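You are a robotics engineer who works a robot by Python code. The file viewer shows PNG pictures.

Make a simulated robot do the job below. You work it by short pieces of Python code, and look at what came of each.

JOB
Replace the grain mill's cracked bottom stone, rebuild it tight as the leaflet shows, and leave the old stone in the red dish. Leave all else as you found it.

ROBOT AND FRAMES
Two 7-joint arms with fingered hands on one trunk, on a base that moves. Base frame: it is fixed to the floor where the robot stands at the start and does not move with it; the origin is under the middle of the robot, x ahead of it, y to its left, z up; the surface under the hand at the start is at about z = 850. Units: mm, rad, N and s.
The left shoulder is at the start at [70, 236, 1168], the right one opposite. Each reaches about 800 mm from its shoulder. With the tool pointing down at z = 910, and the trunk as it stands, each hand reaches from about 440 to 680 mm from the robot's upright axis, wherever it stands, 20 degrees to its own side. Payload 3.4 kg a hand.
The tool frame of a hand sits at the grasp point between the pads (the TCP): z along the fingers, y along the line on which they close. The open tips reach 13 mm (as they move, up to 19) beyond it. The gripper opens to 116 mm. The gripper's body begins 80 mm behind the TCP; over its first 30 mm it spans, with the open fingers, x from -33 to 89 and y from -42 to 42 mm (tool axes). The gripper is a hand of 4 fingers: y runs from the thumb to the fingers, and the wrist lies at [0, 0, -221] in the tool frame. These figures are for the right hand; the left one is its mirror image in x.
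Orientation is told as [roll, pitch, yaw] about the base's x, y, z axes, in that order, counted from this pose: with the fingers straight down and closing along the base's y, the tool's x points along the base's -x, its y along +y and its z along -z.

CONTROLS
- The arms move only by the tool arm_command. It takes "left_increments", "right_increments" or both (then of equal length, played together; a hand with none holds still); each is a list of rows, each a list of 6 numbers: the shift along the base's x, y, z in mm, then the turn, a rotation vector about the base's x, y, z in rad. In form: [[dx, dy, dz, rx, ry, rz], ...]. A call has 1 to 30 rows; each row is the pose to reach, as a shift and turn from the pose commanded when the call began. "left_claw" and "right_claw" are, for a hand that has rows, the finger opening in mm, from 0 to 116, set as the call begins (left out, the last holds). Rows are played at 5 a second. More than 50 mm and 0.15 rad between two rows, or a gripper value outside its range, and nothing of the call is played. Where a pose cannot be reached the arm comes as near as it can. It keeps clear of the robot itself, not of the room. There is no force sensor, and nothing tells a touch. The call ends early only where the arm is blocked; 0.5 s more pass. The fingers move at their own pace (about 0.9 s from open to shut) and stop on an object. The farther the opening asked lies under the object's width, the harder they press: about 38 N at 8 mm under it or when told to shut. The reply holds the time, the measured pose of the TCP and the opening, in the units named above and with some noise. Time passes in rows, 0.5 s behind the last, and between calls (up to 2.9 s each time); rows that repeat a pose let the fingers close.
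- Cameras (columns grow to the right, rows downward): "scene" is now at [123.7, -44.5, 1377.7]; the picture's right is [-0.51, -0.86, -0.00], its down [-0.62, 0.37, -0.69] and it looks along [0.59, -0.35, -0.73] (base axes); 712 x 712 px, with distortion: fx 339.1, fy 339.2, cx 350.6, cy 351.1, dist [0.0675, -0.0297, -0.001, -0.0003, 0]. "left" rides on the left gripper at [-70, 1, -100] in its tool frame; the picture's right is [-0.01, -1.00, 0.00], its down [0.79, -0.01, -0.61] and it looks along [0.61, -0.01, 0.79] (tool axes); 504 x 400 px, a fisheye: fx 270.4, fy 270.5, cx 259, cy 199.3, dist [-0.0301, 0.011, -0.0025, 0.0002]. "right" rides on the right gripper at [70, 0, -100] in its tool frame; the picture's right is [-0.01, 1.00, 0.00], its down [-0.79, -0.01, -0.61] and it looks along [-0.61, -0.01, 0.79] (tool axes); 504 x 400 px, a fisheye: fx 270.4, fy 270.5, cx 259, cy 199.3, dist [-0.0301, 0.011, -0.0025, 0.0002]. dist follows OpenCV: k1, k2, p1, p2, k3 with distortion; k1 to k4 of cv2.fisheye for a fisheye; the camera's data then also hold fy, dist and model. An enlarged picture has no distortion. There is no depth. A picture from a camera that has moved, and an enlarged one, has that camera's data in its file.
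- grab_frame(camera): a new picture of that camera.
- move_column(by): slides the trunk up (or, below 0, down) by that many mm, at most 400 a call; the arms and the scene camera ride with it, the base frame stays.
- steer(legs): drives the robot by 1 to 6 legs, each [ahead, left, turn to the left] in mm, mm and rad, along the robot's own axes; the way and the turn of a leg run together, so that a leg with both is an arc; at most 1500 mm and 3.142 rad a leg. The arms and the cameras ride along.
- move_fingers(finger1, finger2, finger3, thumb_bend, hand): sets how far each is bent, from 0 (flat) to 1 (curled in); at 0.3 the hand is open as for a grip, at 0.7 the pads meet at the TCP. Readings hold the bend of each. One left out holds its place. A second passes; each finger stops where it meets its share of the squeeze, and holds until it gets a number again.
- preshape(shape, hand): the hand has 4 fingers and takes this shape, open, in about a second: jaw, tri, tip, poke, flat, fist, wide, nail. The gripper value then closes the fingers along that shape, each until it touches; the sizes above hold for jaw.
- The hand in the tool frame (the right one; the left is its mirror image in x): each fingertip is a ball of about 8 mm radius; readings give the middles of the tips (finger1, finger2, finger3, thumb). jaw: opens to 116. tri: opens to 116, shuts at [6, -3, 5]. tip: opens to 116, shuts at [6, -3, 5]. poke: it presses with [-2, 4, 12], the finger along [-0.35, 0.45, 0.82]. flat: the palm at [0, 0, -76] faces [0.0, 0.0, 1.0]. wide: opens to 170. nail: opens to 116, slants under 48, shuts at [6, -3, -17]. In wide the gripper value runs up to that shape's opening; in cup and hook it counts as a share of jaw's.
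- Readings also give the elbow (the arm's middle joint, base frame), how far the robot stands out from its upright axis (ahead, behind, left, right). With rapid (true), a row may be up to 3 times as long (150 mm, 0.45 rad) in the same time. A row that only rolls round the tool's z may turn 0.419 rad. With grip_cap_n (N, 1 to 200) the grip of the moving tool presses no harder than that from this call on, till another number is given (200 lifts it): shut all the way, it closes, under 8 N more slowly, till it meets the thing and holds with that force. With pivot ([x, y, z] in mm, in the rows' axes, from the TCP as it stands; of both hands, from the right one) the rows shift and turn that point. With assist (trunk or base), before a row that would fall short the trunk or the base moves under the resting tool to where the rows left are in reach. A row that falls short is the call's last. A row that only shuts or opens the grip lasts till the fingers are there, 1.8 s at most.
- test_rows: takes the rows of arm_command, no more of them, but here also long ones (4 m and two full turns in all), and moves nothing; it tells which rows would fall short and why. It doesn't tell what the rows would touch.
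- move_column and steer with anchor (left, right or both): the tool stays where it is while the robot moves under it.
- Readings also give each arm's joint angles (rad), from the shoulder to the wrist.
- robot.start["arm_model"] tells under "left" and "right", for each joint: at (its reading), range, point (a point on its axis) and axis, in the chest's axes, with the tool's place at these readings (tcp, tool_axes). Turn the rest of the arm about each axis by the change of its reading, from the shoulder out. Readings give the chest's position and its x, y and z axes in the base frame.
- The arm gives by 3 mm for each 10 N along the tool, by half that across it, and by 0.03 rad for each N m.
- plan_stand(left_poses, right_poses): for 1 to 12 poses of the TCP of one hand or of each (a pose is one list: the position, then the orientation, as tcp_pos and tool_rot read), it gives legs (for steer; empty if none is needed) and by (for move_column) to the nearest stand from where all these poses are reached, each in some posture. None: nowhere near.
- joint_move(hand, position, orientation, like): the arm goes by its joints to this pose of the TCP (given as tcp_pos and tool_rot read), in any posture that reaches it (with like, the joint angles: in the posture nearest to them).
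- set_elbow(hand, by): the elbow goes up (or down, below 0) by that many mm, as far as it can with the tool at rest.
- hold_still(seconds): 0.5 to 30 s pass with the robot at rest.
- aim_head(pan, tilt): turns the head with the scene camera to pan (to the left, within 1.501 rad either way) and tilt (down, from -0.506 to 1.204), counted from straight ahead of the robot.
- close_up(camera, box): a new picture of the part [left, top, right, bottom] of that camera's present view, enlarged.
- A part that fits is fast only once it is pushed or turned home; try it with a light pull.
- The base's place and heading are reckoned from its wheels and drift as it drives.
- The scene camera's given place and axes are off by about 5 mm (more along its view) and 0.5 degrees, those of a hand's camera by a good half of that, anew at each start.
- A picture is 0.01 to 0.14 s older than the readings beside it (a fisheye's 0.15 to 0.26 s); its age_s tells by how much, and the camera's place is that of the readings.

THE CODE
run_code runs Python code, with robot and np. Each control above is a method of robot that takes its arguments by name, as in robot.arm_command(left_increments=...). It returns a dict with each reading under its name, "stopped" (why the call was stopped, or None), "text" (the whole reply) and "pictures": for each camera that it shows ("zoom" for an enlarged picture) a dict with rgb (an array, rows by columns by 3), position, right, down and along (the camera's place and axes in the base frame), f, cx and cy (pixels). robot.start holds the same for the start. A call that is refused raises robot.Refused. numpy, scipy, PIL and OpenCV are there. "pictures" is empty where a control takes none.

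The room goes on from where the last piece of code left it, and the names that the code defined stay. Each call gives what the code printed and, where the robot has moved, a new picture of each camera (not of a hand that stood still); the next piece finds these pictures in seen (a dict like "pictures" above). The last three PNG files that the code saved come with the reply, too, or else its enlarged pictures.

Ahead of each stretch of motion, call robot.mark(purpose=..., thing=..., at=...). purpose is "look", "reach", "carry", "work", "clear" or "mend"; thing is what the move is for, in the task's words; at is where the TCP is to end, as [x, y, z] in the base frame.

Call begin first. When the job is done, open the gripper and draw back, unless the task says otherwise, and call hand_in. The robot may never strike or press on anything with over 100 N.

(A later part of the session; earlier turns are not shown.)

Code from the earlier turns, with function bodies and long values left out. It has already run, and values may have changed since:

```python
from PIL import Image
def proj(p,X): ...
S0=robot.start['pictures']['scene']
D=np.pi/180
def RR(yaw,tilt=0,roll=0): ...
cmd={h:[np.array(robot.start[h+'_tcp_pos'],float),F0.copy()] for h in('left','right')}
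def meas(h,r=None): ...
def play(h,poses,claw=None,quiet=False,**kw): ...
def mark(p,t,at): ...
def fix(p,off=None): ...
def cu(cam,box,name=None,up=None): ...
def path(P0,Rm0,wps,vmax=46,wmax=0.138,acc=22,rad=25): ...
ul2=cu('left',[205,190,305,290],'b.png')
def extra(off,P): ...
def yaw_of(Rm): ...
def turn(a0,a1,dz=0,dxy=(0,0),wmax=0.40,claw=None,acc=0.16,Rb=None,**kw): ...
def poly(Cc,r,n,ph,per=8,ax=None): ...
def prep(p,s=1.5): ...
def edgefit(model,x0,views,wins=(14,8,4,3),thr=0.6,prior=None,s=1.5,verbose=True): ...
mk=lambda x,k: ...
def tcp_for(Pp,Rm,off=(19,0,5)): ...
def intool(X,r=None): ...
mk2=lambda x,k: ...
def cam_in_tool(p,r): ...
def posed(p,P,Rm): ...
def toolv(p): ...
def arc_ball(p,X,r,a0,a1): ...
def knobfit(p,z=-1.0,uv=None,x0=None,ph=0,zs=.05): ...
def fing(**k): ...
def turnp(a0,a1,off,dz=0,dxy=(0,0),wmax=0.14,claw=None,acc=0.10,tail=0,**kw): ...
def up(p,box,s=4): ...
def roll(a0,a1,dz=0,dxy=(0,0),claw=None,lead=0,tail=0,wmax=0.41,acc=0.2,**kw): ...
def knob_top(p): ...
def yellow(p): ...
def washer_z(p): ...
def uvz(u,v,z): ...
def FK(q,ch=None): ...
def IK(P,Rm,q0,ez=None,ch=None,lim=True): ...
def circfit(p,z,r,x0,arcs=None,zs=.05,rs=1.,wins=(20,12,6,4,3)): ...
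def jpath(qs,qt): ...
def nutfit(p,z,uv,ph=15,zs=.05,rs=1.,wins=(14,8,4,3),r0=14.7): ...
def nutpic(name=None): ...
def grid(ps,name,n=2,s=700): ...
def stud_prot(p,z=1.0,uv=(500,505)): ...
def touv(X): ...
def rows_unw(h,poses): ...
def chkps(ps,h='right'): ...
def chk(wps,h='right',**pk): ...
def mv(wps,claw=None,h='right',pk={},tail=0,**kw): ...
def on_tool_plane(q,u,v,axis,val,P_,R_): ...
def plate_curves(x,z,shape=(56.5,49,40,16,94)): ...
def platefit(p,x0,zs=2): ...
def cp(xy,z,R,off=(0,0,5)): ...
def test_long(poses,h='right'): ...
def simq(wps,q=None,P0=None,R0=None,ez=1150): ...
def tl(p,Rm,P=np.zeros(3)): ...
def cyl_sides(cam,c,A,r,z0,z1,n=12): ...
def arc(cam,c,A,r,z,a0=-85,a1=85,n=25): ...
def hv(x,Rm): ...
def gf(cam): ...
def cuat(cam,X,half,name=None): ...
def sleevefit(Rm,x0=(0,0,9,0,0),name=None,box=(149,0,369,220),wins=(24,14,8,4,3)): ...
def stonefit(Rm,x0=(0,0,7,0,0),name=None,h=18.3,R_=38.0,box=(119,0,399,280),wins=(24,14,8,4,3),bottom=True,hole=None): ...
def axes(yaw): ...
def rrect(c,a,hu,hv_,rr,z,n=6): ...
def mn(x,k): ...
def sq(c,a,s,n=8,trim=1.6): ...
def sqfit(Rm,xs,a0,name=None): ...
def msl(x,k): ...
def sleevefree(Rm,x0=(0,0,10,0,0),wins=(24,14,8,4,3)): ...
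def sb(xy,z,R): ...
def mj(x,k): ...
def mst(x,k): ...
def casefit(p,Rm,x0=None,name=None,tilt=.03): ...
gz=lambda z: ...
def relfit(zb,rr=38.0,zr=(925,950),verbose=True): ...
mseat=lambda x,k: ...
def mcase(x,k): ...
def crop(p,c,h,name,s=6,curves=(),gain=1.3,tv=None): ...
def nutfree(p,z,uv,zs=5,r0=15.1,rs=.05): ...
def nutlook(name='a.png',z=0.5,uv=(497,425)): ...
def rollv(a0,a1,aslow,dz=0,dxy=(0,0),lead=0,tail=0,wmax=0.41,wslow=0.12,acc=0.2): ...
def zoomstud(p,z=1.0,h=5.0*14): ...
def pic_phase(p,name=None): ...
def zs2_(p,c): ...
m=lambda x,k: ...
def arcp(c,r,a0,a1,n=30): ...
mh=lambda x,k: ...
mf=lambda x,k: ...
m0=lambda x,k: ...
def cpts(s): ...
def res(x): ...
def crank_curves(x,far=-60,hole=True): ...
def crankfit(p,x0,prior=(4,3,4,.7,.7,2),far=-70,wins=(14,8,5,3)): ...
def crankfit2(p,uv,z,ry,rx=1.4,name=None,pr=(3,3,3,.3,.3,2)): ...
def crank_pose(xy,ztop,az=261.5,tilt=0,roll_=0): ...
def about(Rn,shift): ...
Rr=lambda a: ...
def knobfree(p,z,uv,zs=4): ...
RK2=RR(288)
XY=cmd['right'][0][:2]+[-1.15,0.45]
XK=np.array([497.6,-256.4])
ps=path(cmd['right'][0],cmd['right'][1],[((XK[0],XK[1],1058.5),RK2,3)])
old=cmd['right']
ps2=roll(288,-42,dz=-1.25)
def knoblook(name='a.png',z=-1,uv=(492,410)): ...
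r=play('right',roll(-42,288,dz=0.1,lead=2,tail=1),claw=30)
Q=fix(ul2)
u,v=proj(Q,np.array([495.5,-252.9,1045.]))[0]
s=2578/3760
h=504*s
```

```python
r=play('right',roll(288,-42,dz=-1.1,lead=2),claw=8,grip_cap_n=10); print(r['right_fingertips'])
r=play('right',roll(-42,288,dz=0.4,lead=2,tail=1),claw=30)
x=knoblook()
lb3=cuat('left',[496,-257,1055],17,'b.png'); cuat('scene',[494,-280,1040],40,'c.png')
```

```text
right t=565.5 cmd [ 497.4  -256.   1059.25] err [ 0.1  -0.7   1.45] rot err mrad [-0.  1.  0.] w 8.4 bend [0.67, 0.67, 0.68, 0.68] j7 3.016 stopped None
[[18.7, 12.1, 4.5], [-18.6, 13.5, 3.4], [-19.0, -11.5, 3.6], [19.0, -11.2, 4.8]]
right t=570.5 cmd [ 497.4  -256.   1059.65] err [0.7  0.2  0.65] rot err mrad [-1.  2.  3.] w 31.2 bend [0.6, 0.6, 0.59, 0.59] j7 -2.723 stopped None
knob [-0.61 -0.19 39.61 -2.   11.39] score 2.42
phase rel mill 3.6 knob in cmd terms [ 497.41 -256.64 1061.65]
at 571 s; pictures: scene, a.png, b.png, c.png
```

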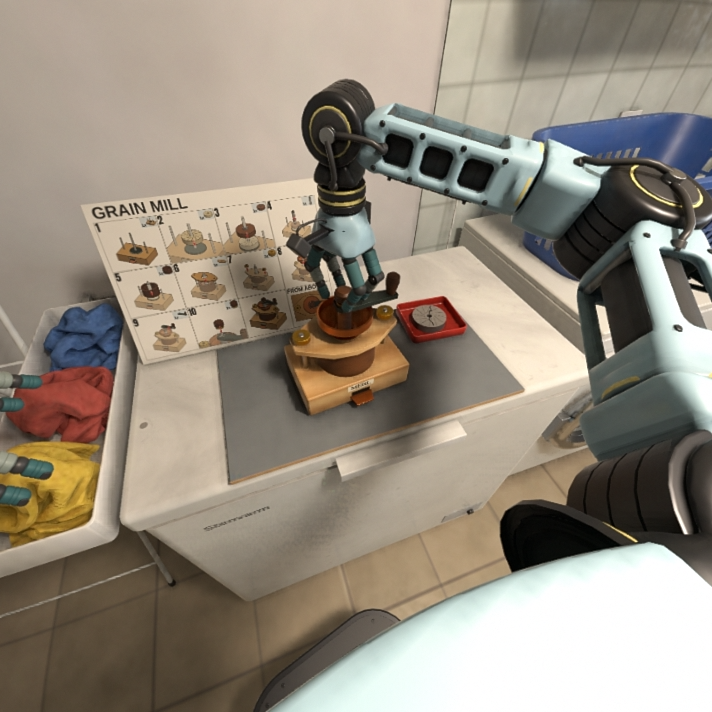

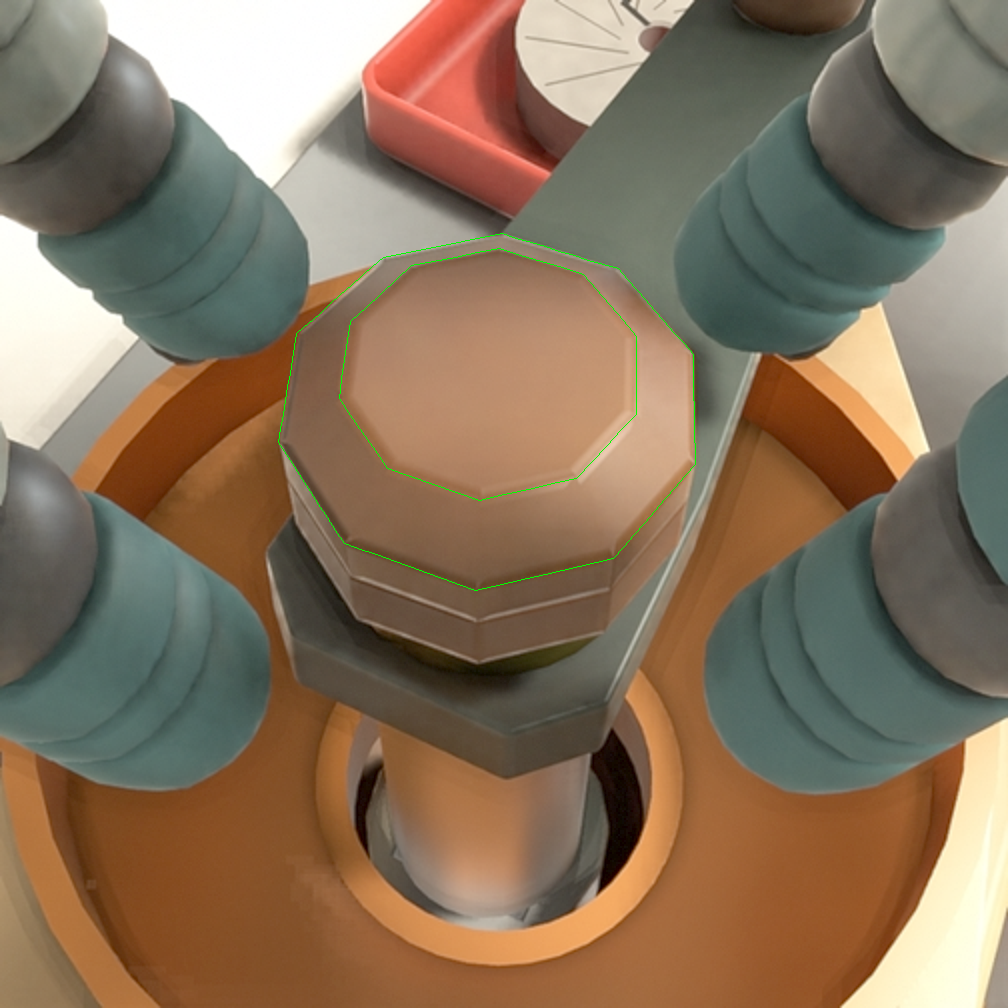

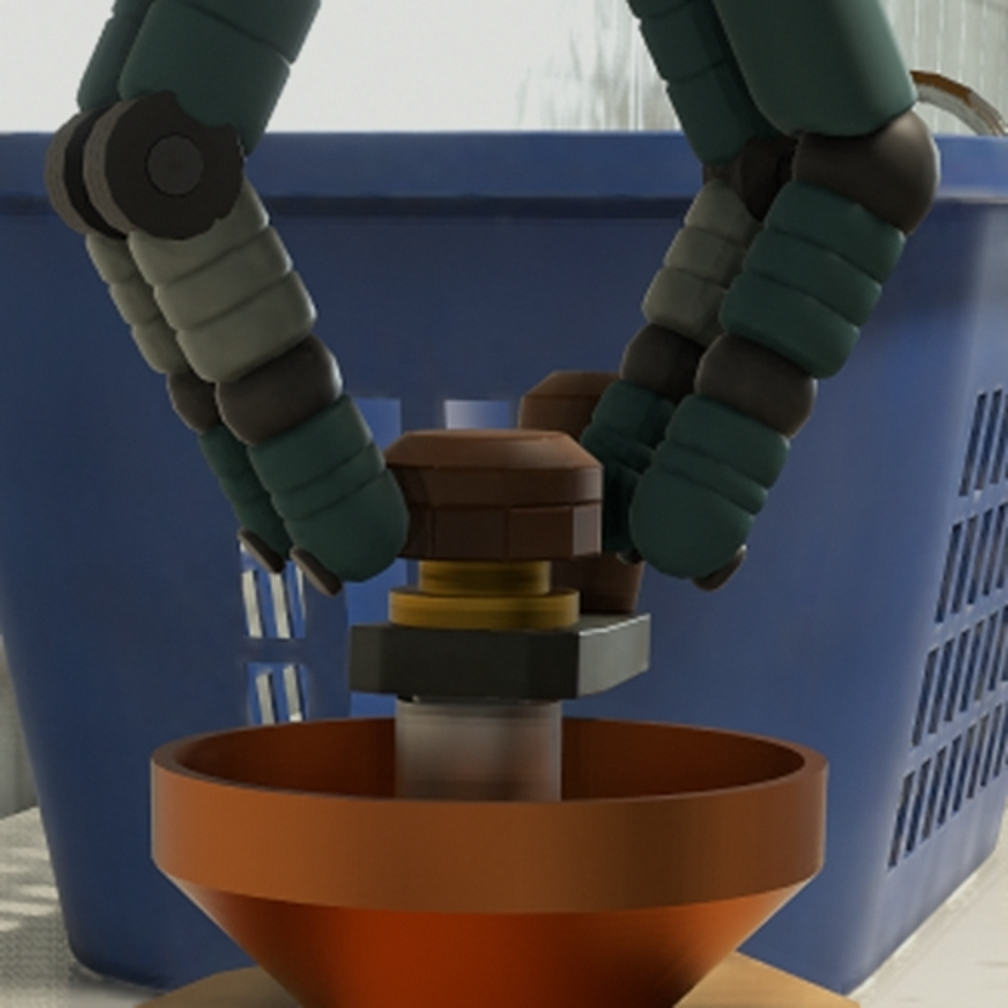

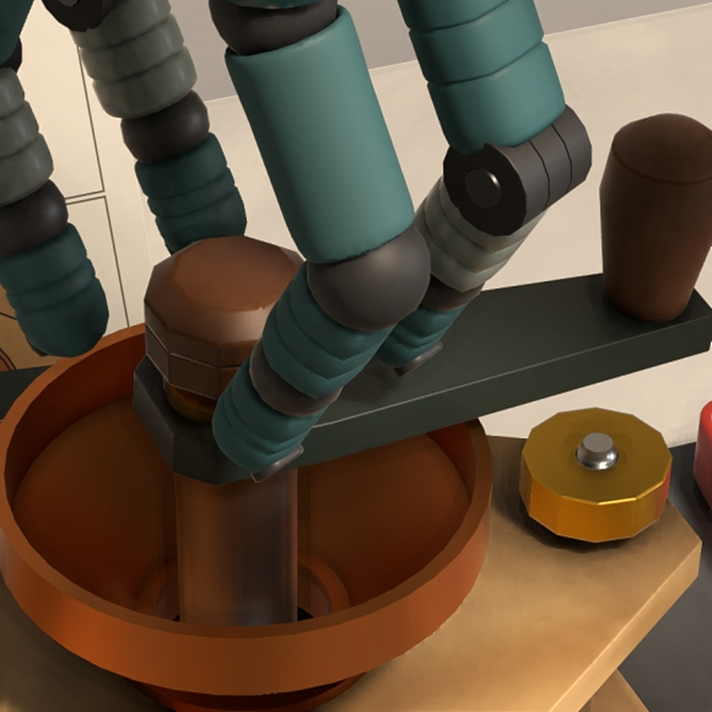

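```python
ps=rollv(288,125,195,dz=-0.6,dxy=(0,-0.3),lead=2,tail=1); print(len(ps))
r=play('right',ps,claw=6,grip_cap_n=12); print(r['right_fingertips'])
x=knoblook()
lb4=cuat('left',[496,-257,1055],17,'b.png'); cuat('scene',[494,-280,1040],40,'c.png')
```

```text
20
right t=575.7 cmd [ 497.4  -256.3  1059.05] err [ 0.5  -1.4  -1.45] rot err mrad [-11.  -4.  34.] w 4.6 bend [0.74, 0.68, 0.71, 0.69] j7 0.093 stopped None
[[19.3, -0.1, 0.2], [-19.5, 10.6, 5.0], [-19.0, -5.5, 2.9], [18.8, -9.0, 4.4]]
knob [ 0.57  0.27  8.83 -3.7  11.34] score 1.97
phase rel mill 17.2 knob in cmd terms [ 497.51 -256.93 1062.75]
at 576 s; pictures: scene, right, a.png, b.png, c.png
```

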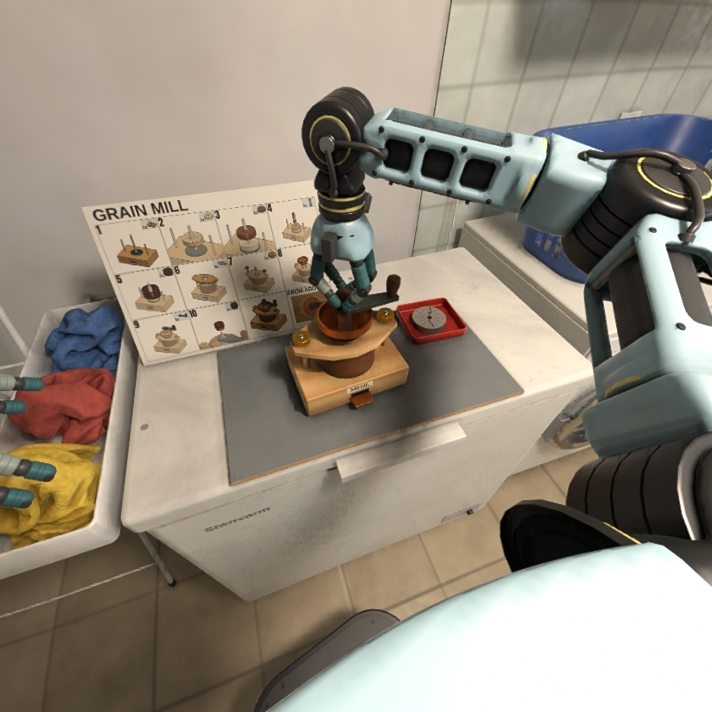

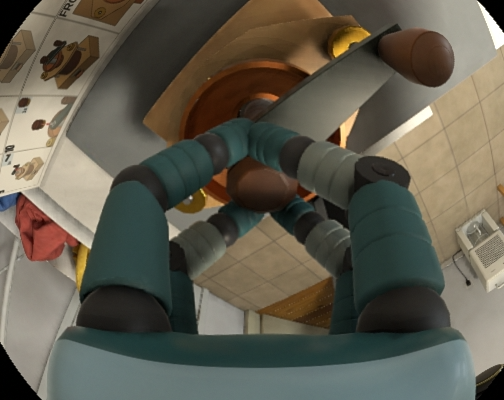

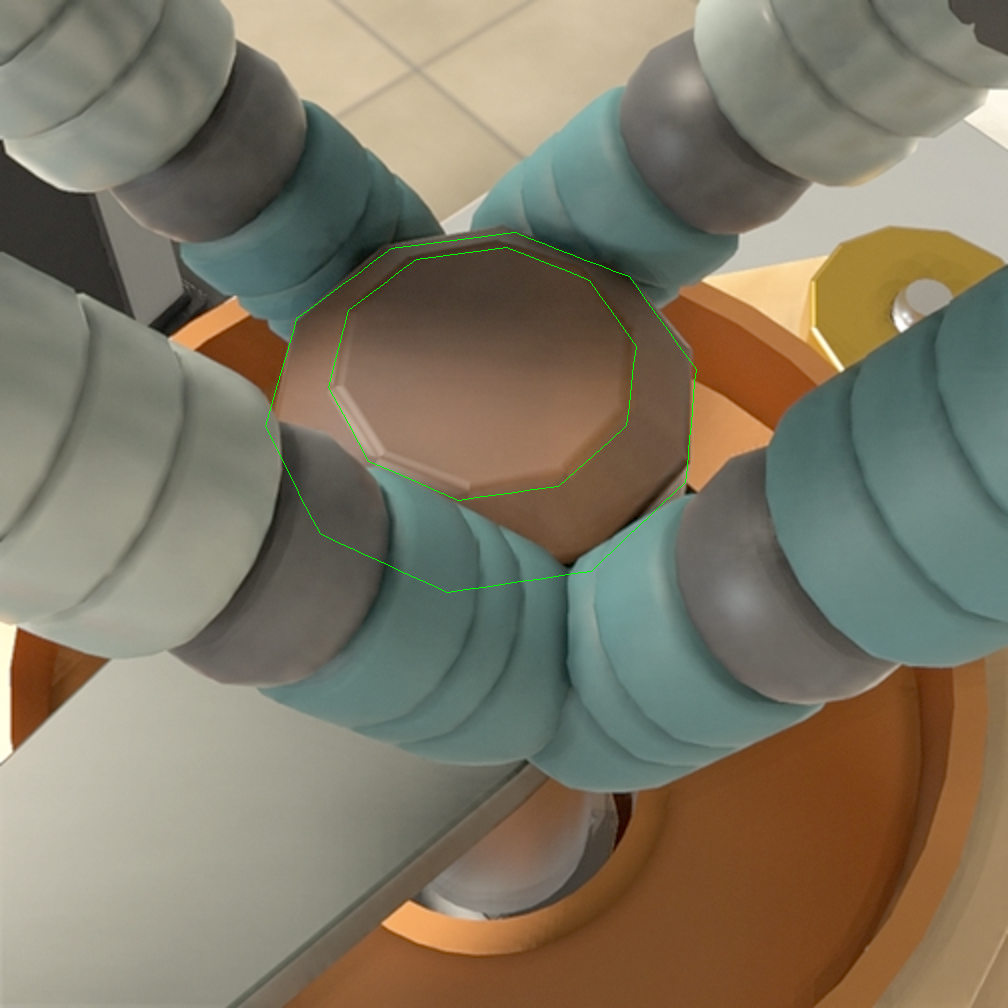

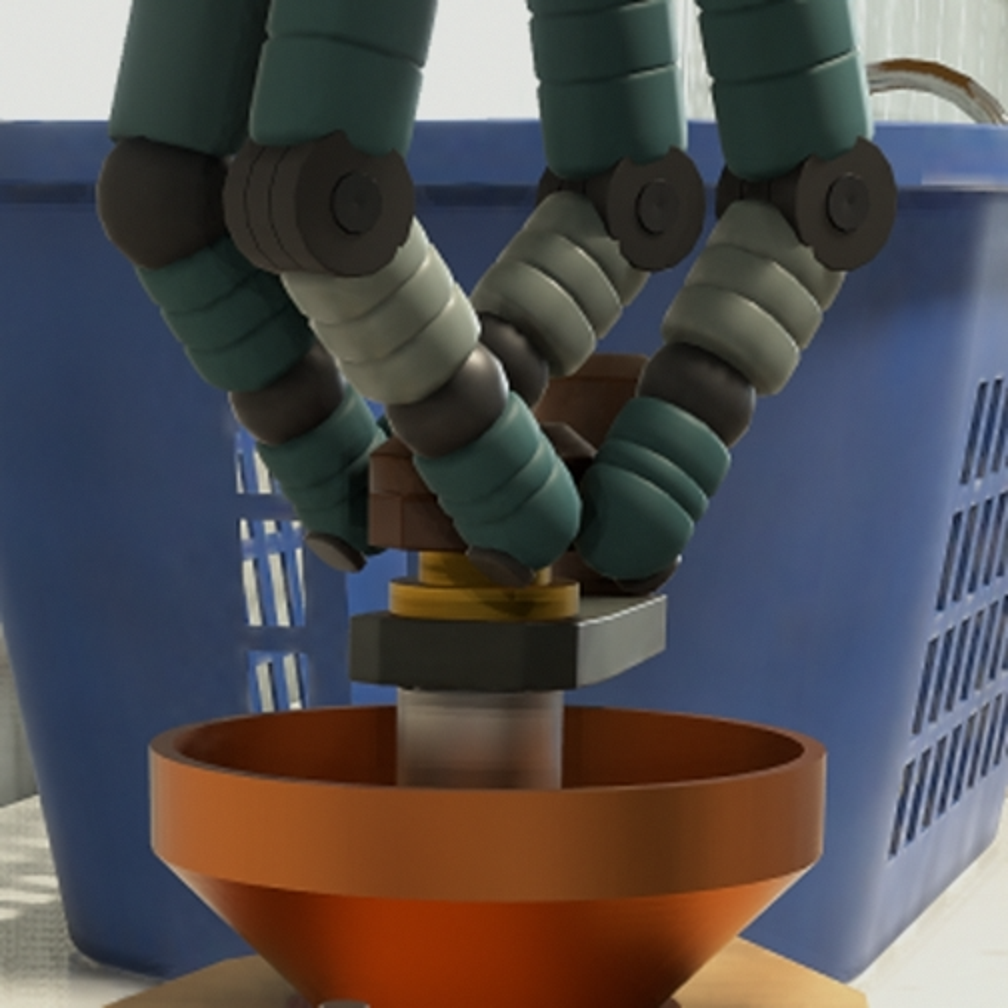

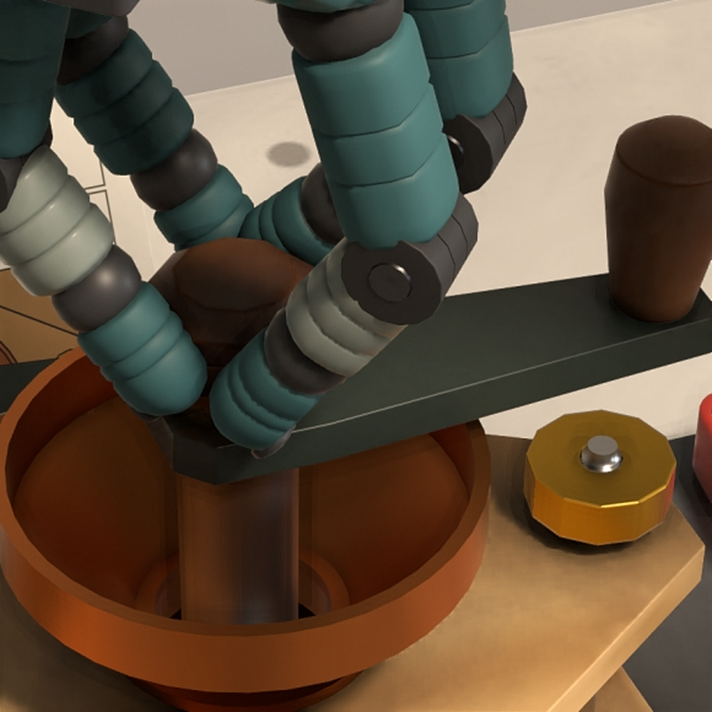

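```python
P0=cmd['right'][0].copy(); E=np.array([415,-385,1125.])
mark('clear','knob',E)
w=[((P0[0],P0[1],1072),RR(127),12,3),((P0[0],P0[1],1112),RR(125),40,22),(E,RR(112),40)]
ps=path(P0,RR(127),w); print(chkps(ps))
r=play('right',[(P0,RR(127))]*2+ps+[ps[-1]],claw=64); print(r['right_fingertips'])
lf=cuat('left',[496,-257,1010],42,'a.png'); sf=cuat('scene',[490,-290,960],95,'b.png')
cuat('scene',[526,-495,880],45,'c.png')
```

```text
every row is in reach
right t=578.1 cmd [ 415. -385. 1125.] err [ 0.1 -1.2 -0.1] rot err mrad [ 2. -2.  3.] w 63.8 bend [0.48, 0.48, 0.48, 0.48] j7 0.115 stopped None
[[19.8, 40.3, 5.0], [-18.5, 40.1, 4.8], [-19.2, -39.8, 4.7], [17.8, -40.8, 4.6]]
at 578 s; pictures: scene, right, a.png, b.png, c.png
```

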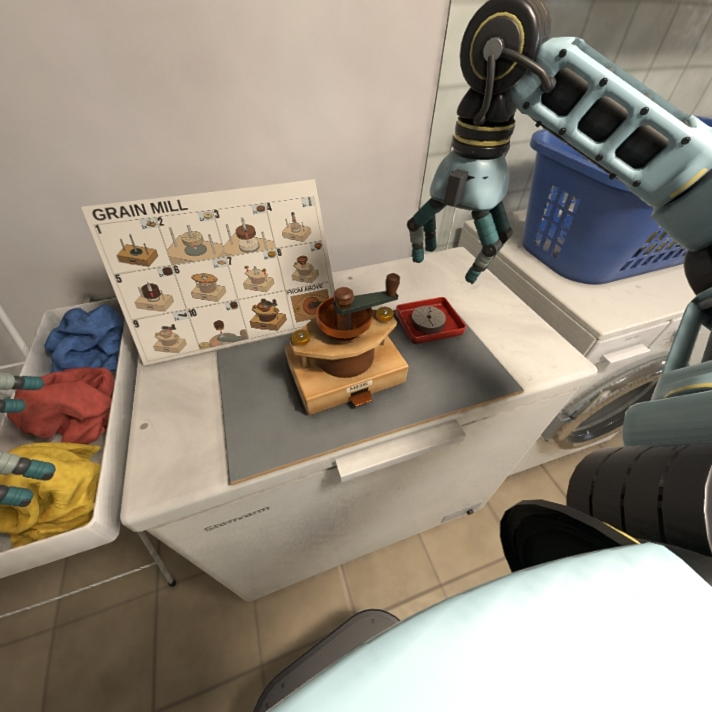

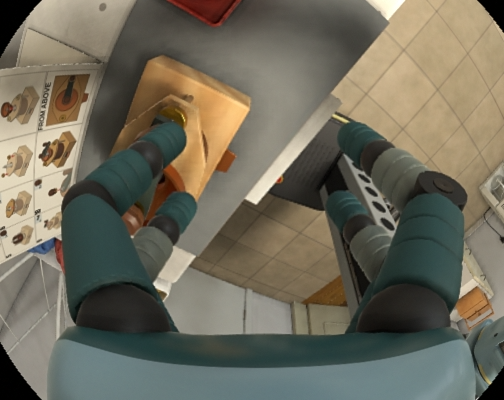

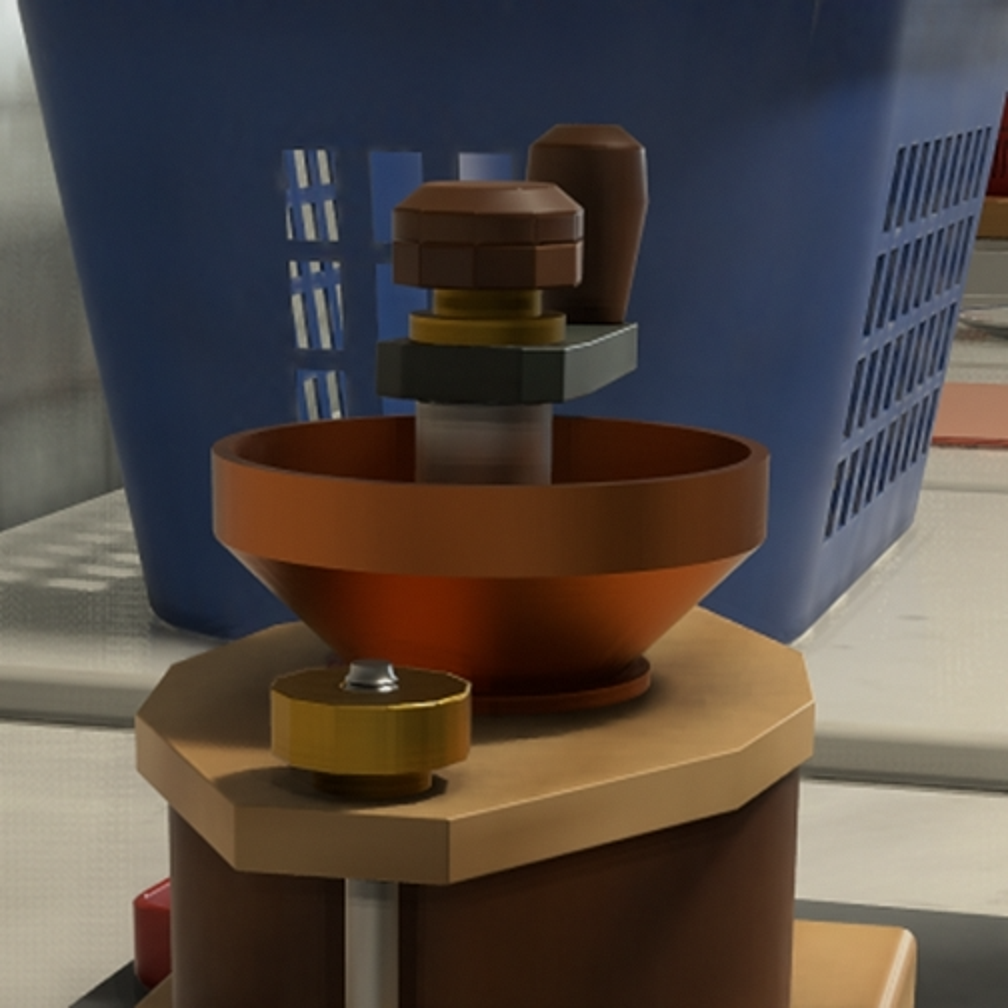

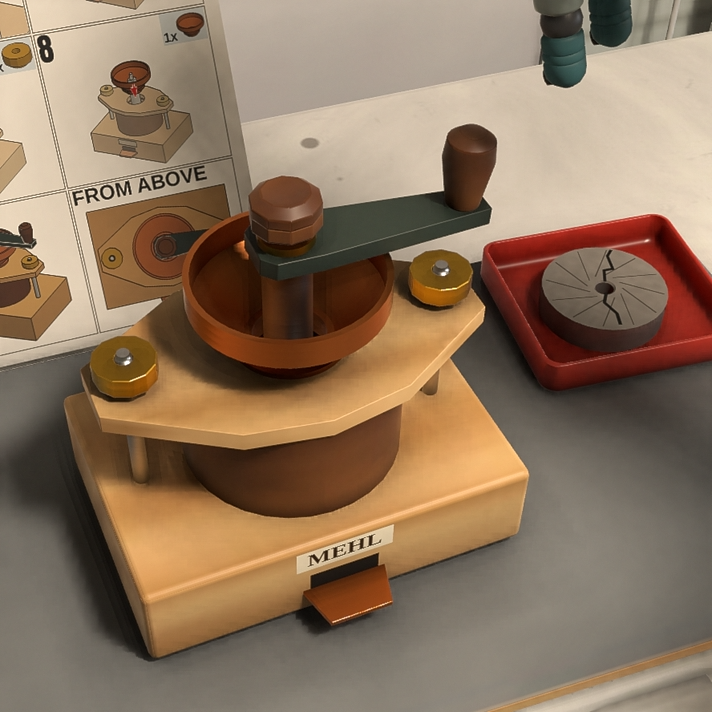

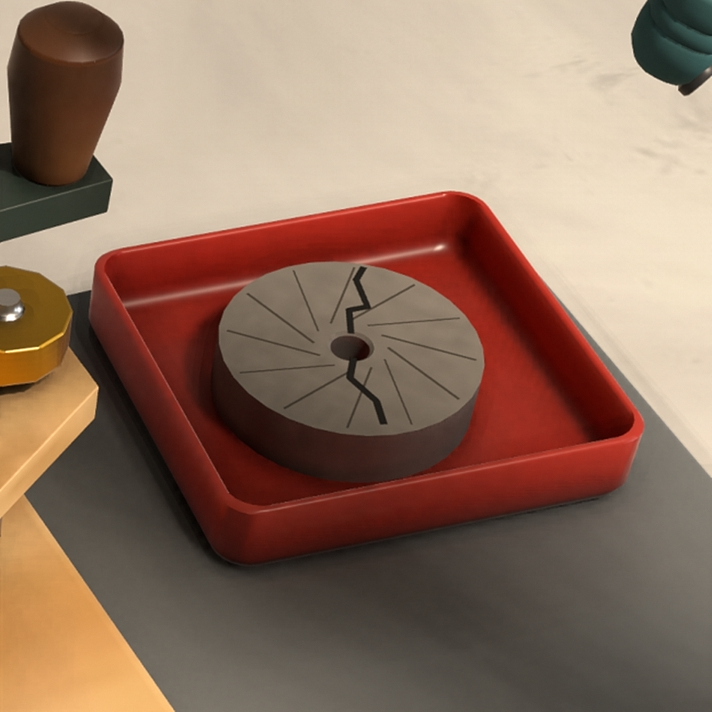

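```python
now=gf('scene')
# warp the first picture into the present camera pose (rotation only) for a side by side
A=Image.fromarray(S0['rgb']); B=Image.fromarray(now['rgb'])
I=Image.new('RGB',(1424,712)); I.paste(A,(0,0)); I.paste(B,(712,0)); I.save('a.png')
cu('scene',[75,160,345,380],'b.png')
# knob height, then and now, at one scale
lb5=cuat('left',[496,-257,1045],17)
Q=fix(ul2); u,v=proj(Q,np.array([495.5,-252.9,1045.]))[0]; h=504*2578/3760
J=Image.new('RGB',(1400,800)); o=Image.fromarray(ul2['rgb']).transform((1008,1008),Image.EXTENT,(u-h,v-h,u+h,v+h),Image.BICUBIC)
J.paste(o.crop((130,208,830,1008)),(0,0)); J.paste(Image.fromarray(lb5['rgb']).crop((140,208,840,1008)),(700,0)); J.save('c.png')
print(S0['position'],S0['along'],now['position'],now['along'])
```

```text
[ 123.7  -44.5 1377.7] [ 0.59 -0.35 -0.73] [ 124.1  -42.9 1389.5] [ 0.59 -0.35 -0.73]
at 578 s; pictures: a.png, b.png, c.png
```

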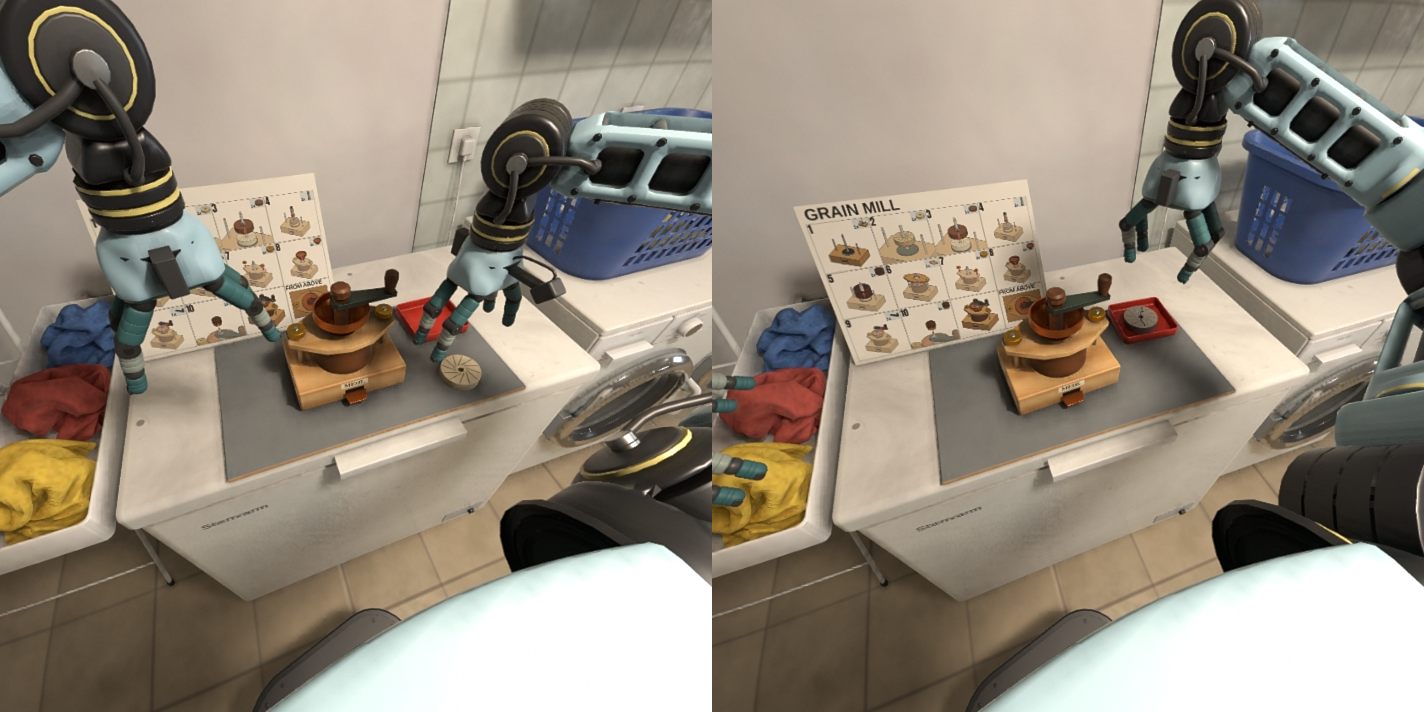

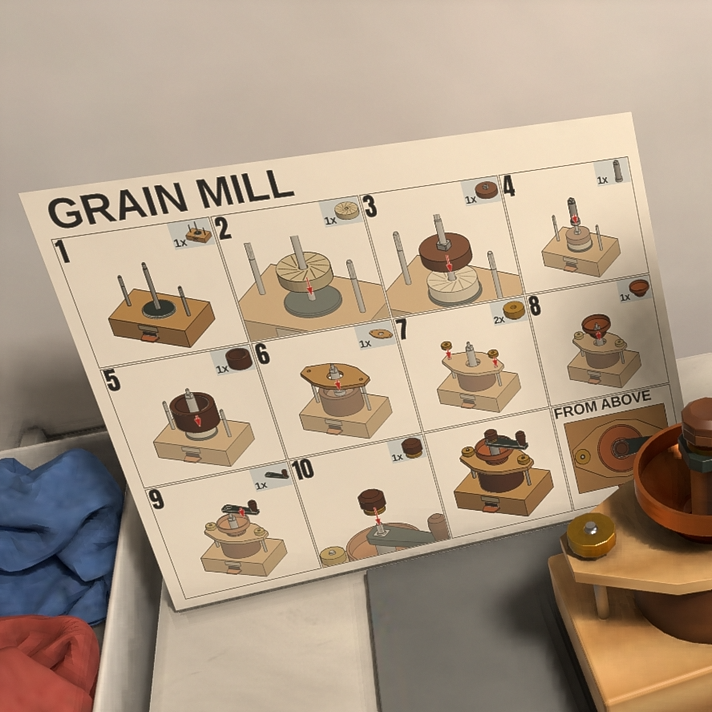

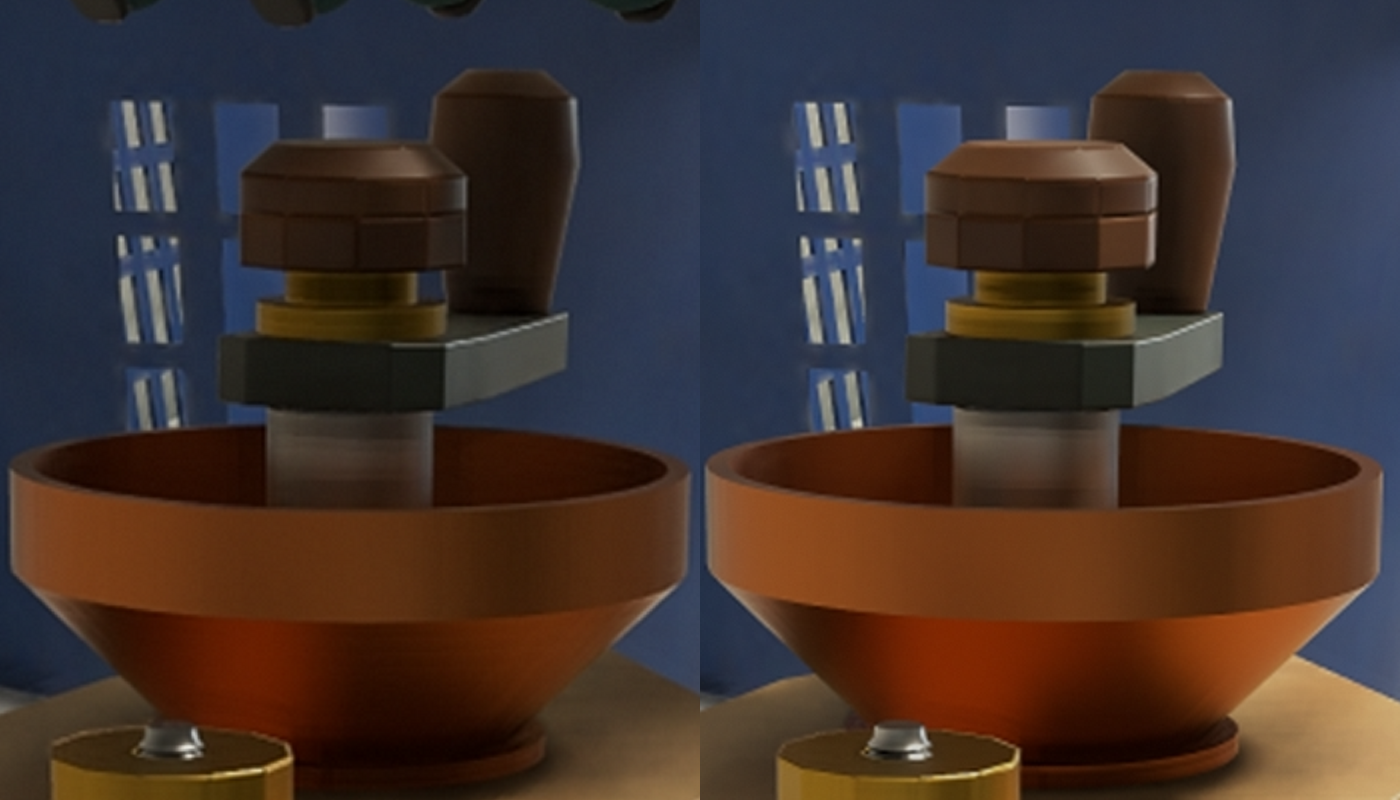

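Request:
hand_in()

```text
Handed in.
```

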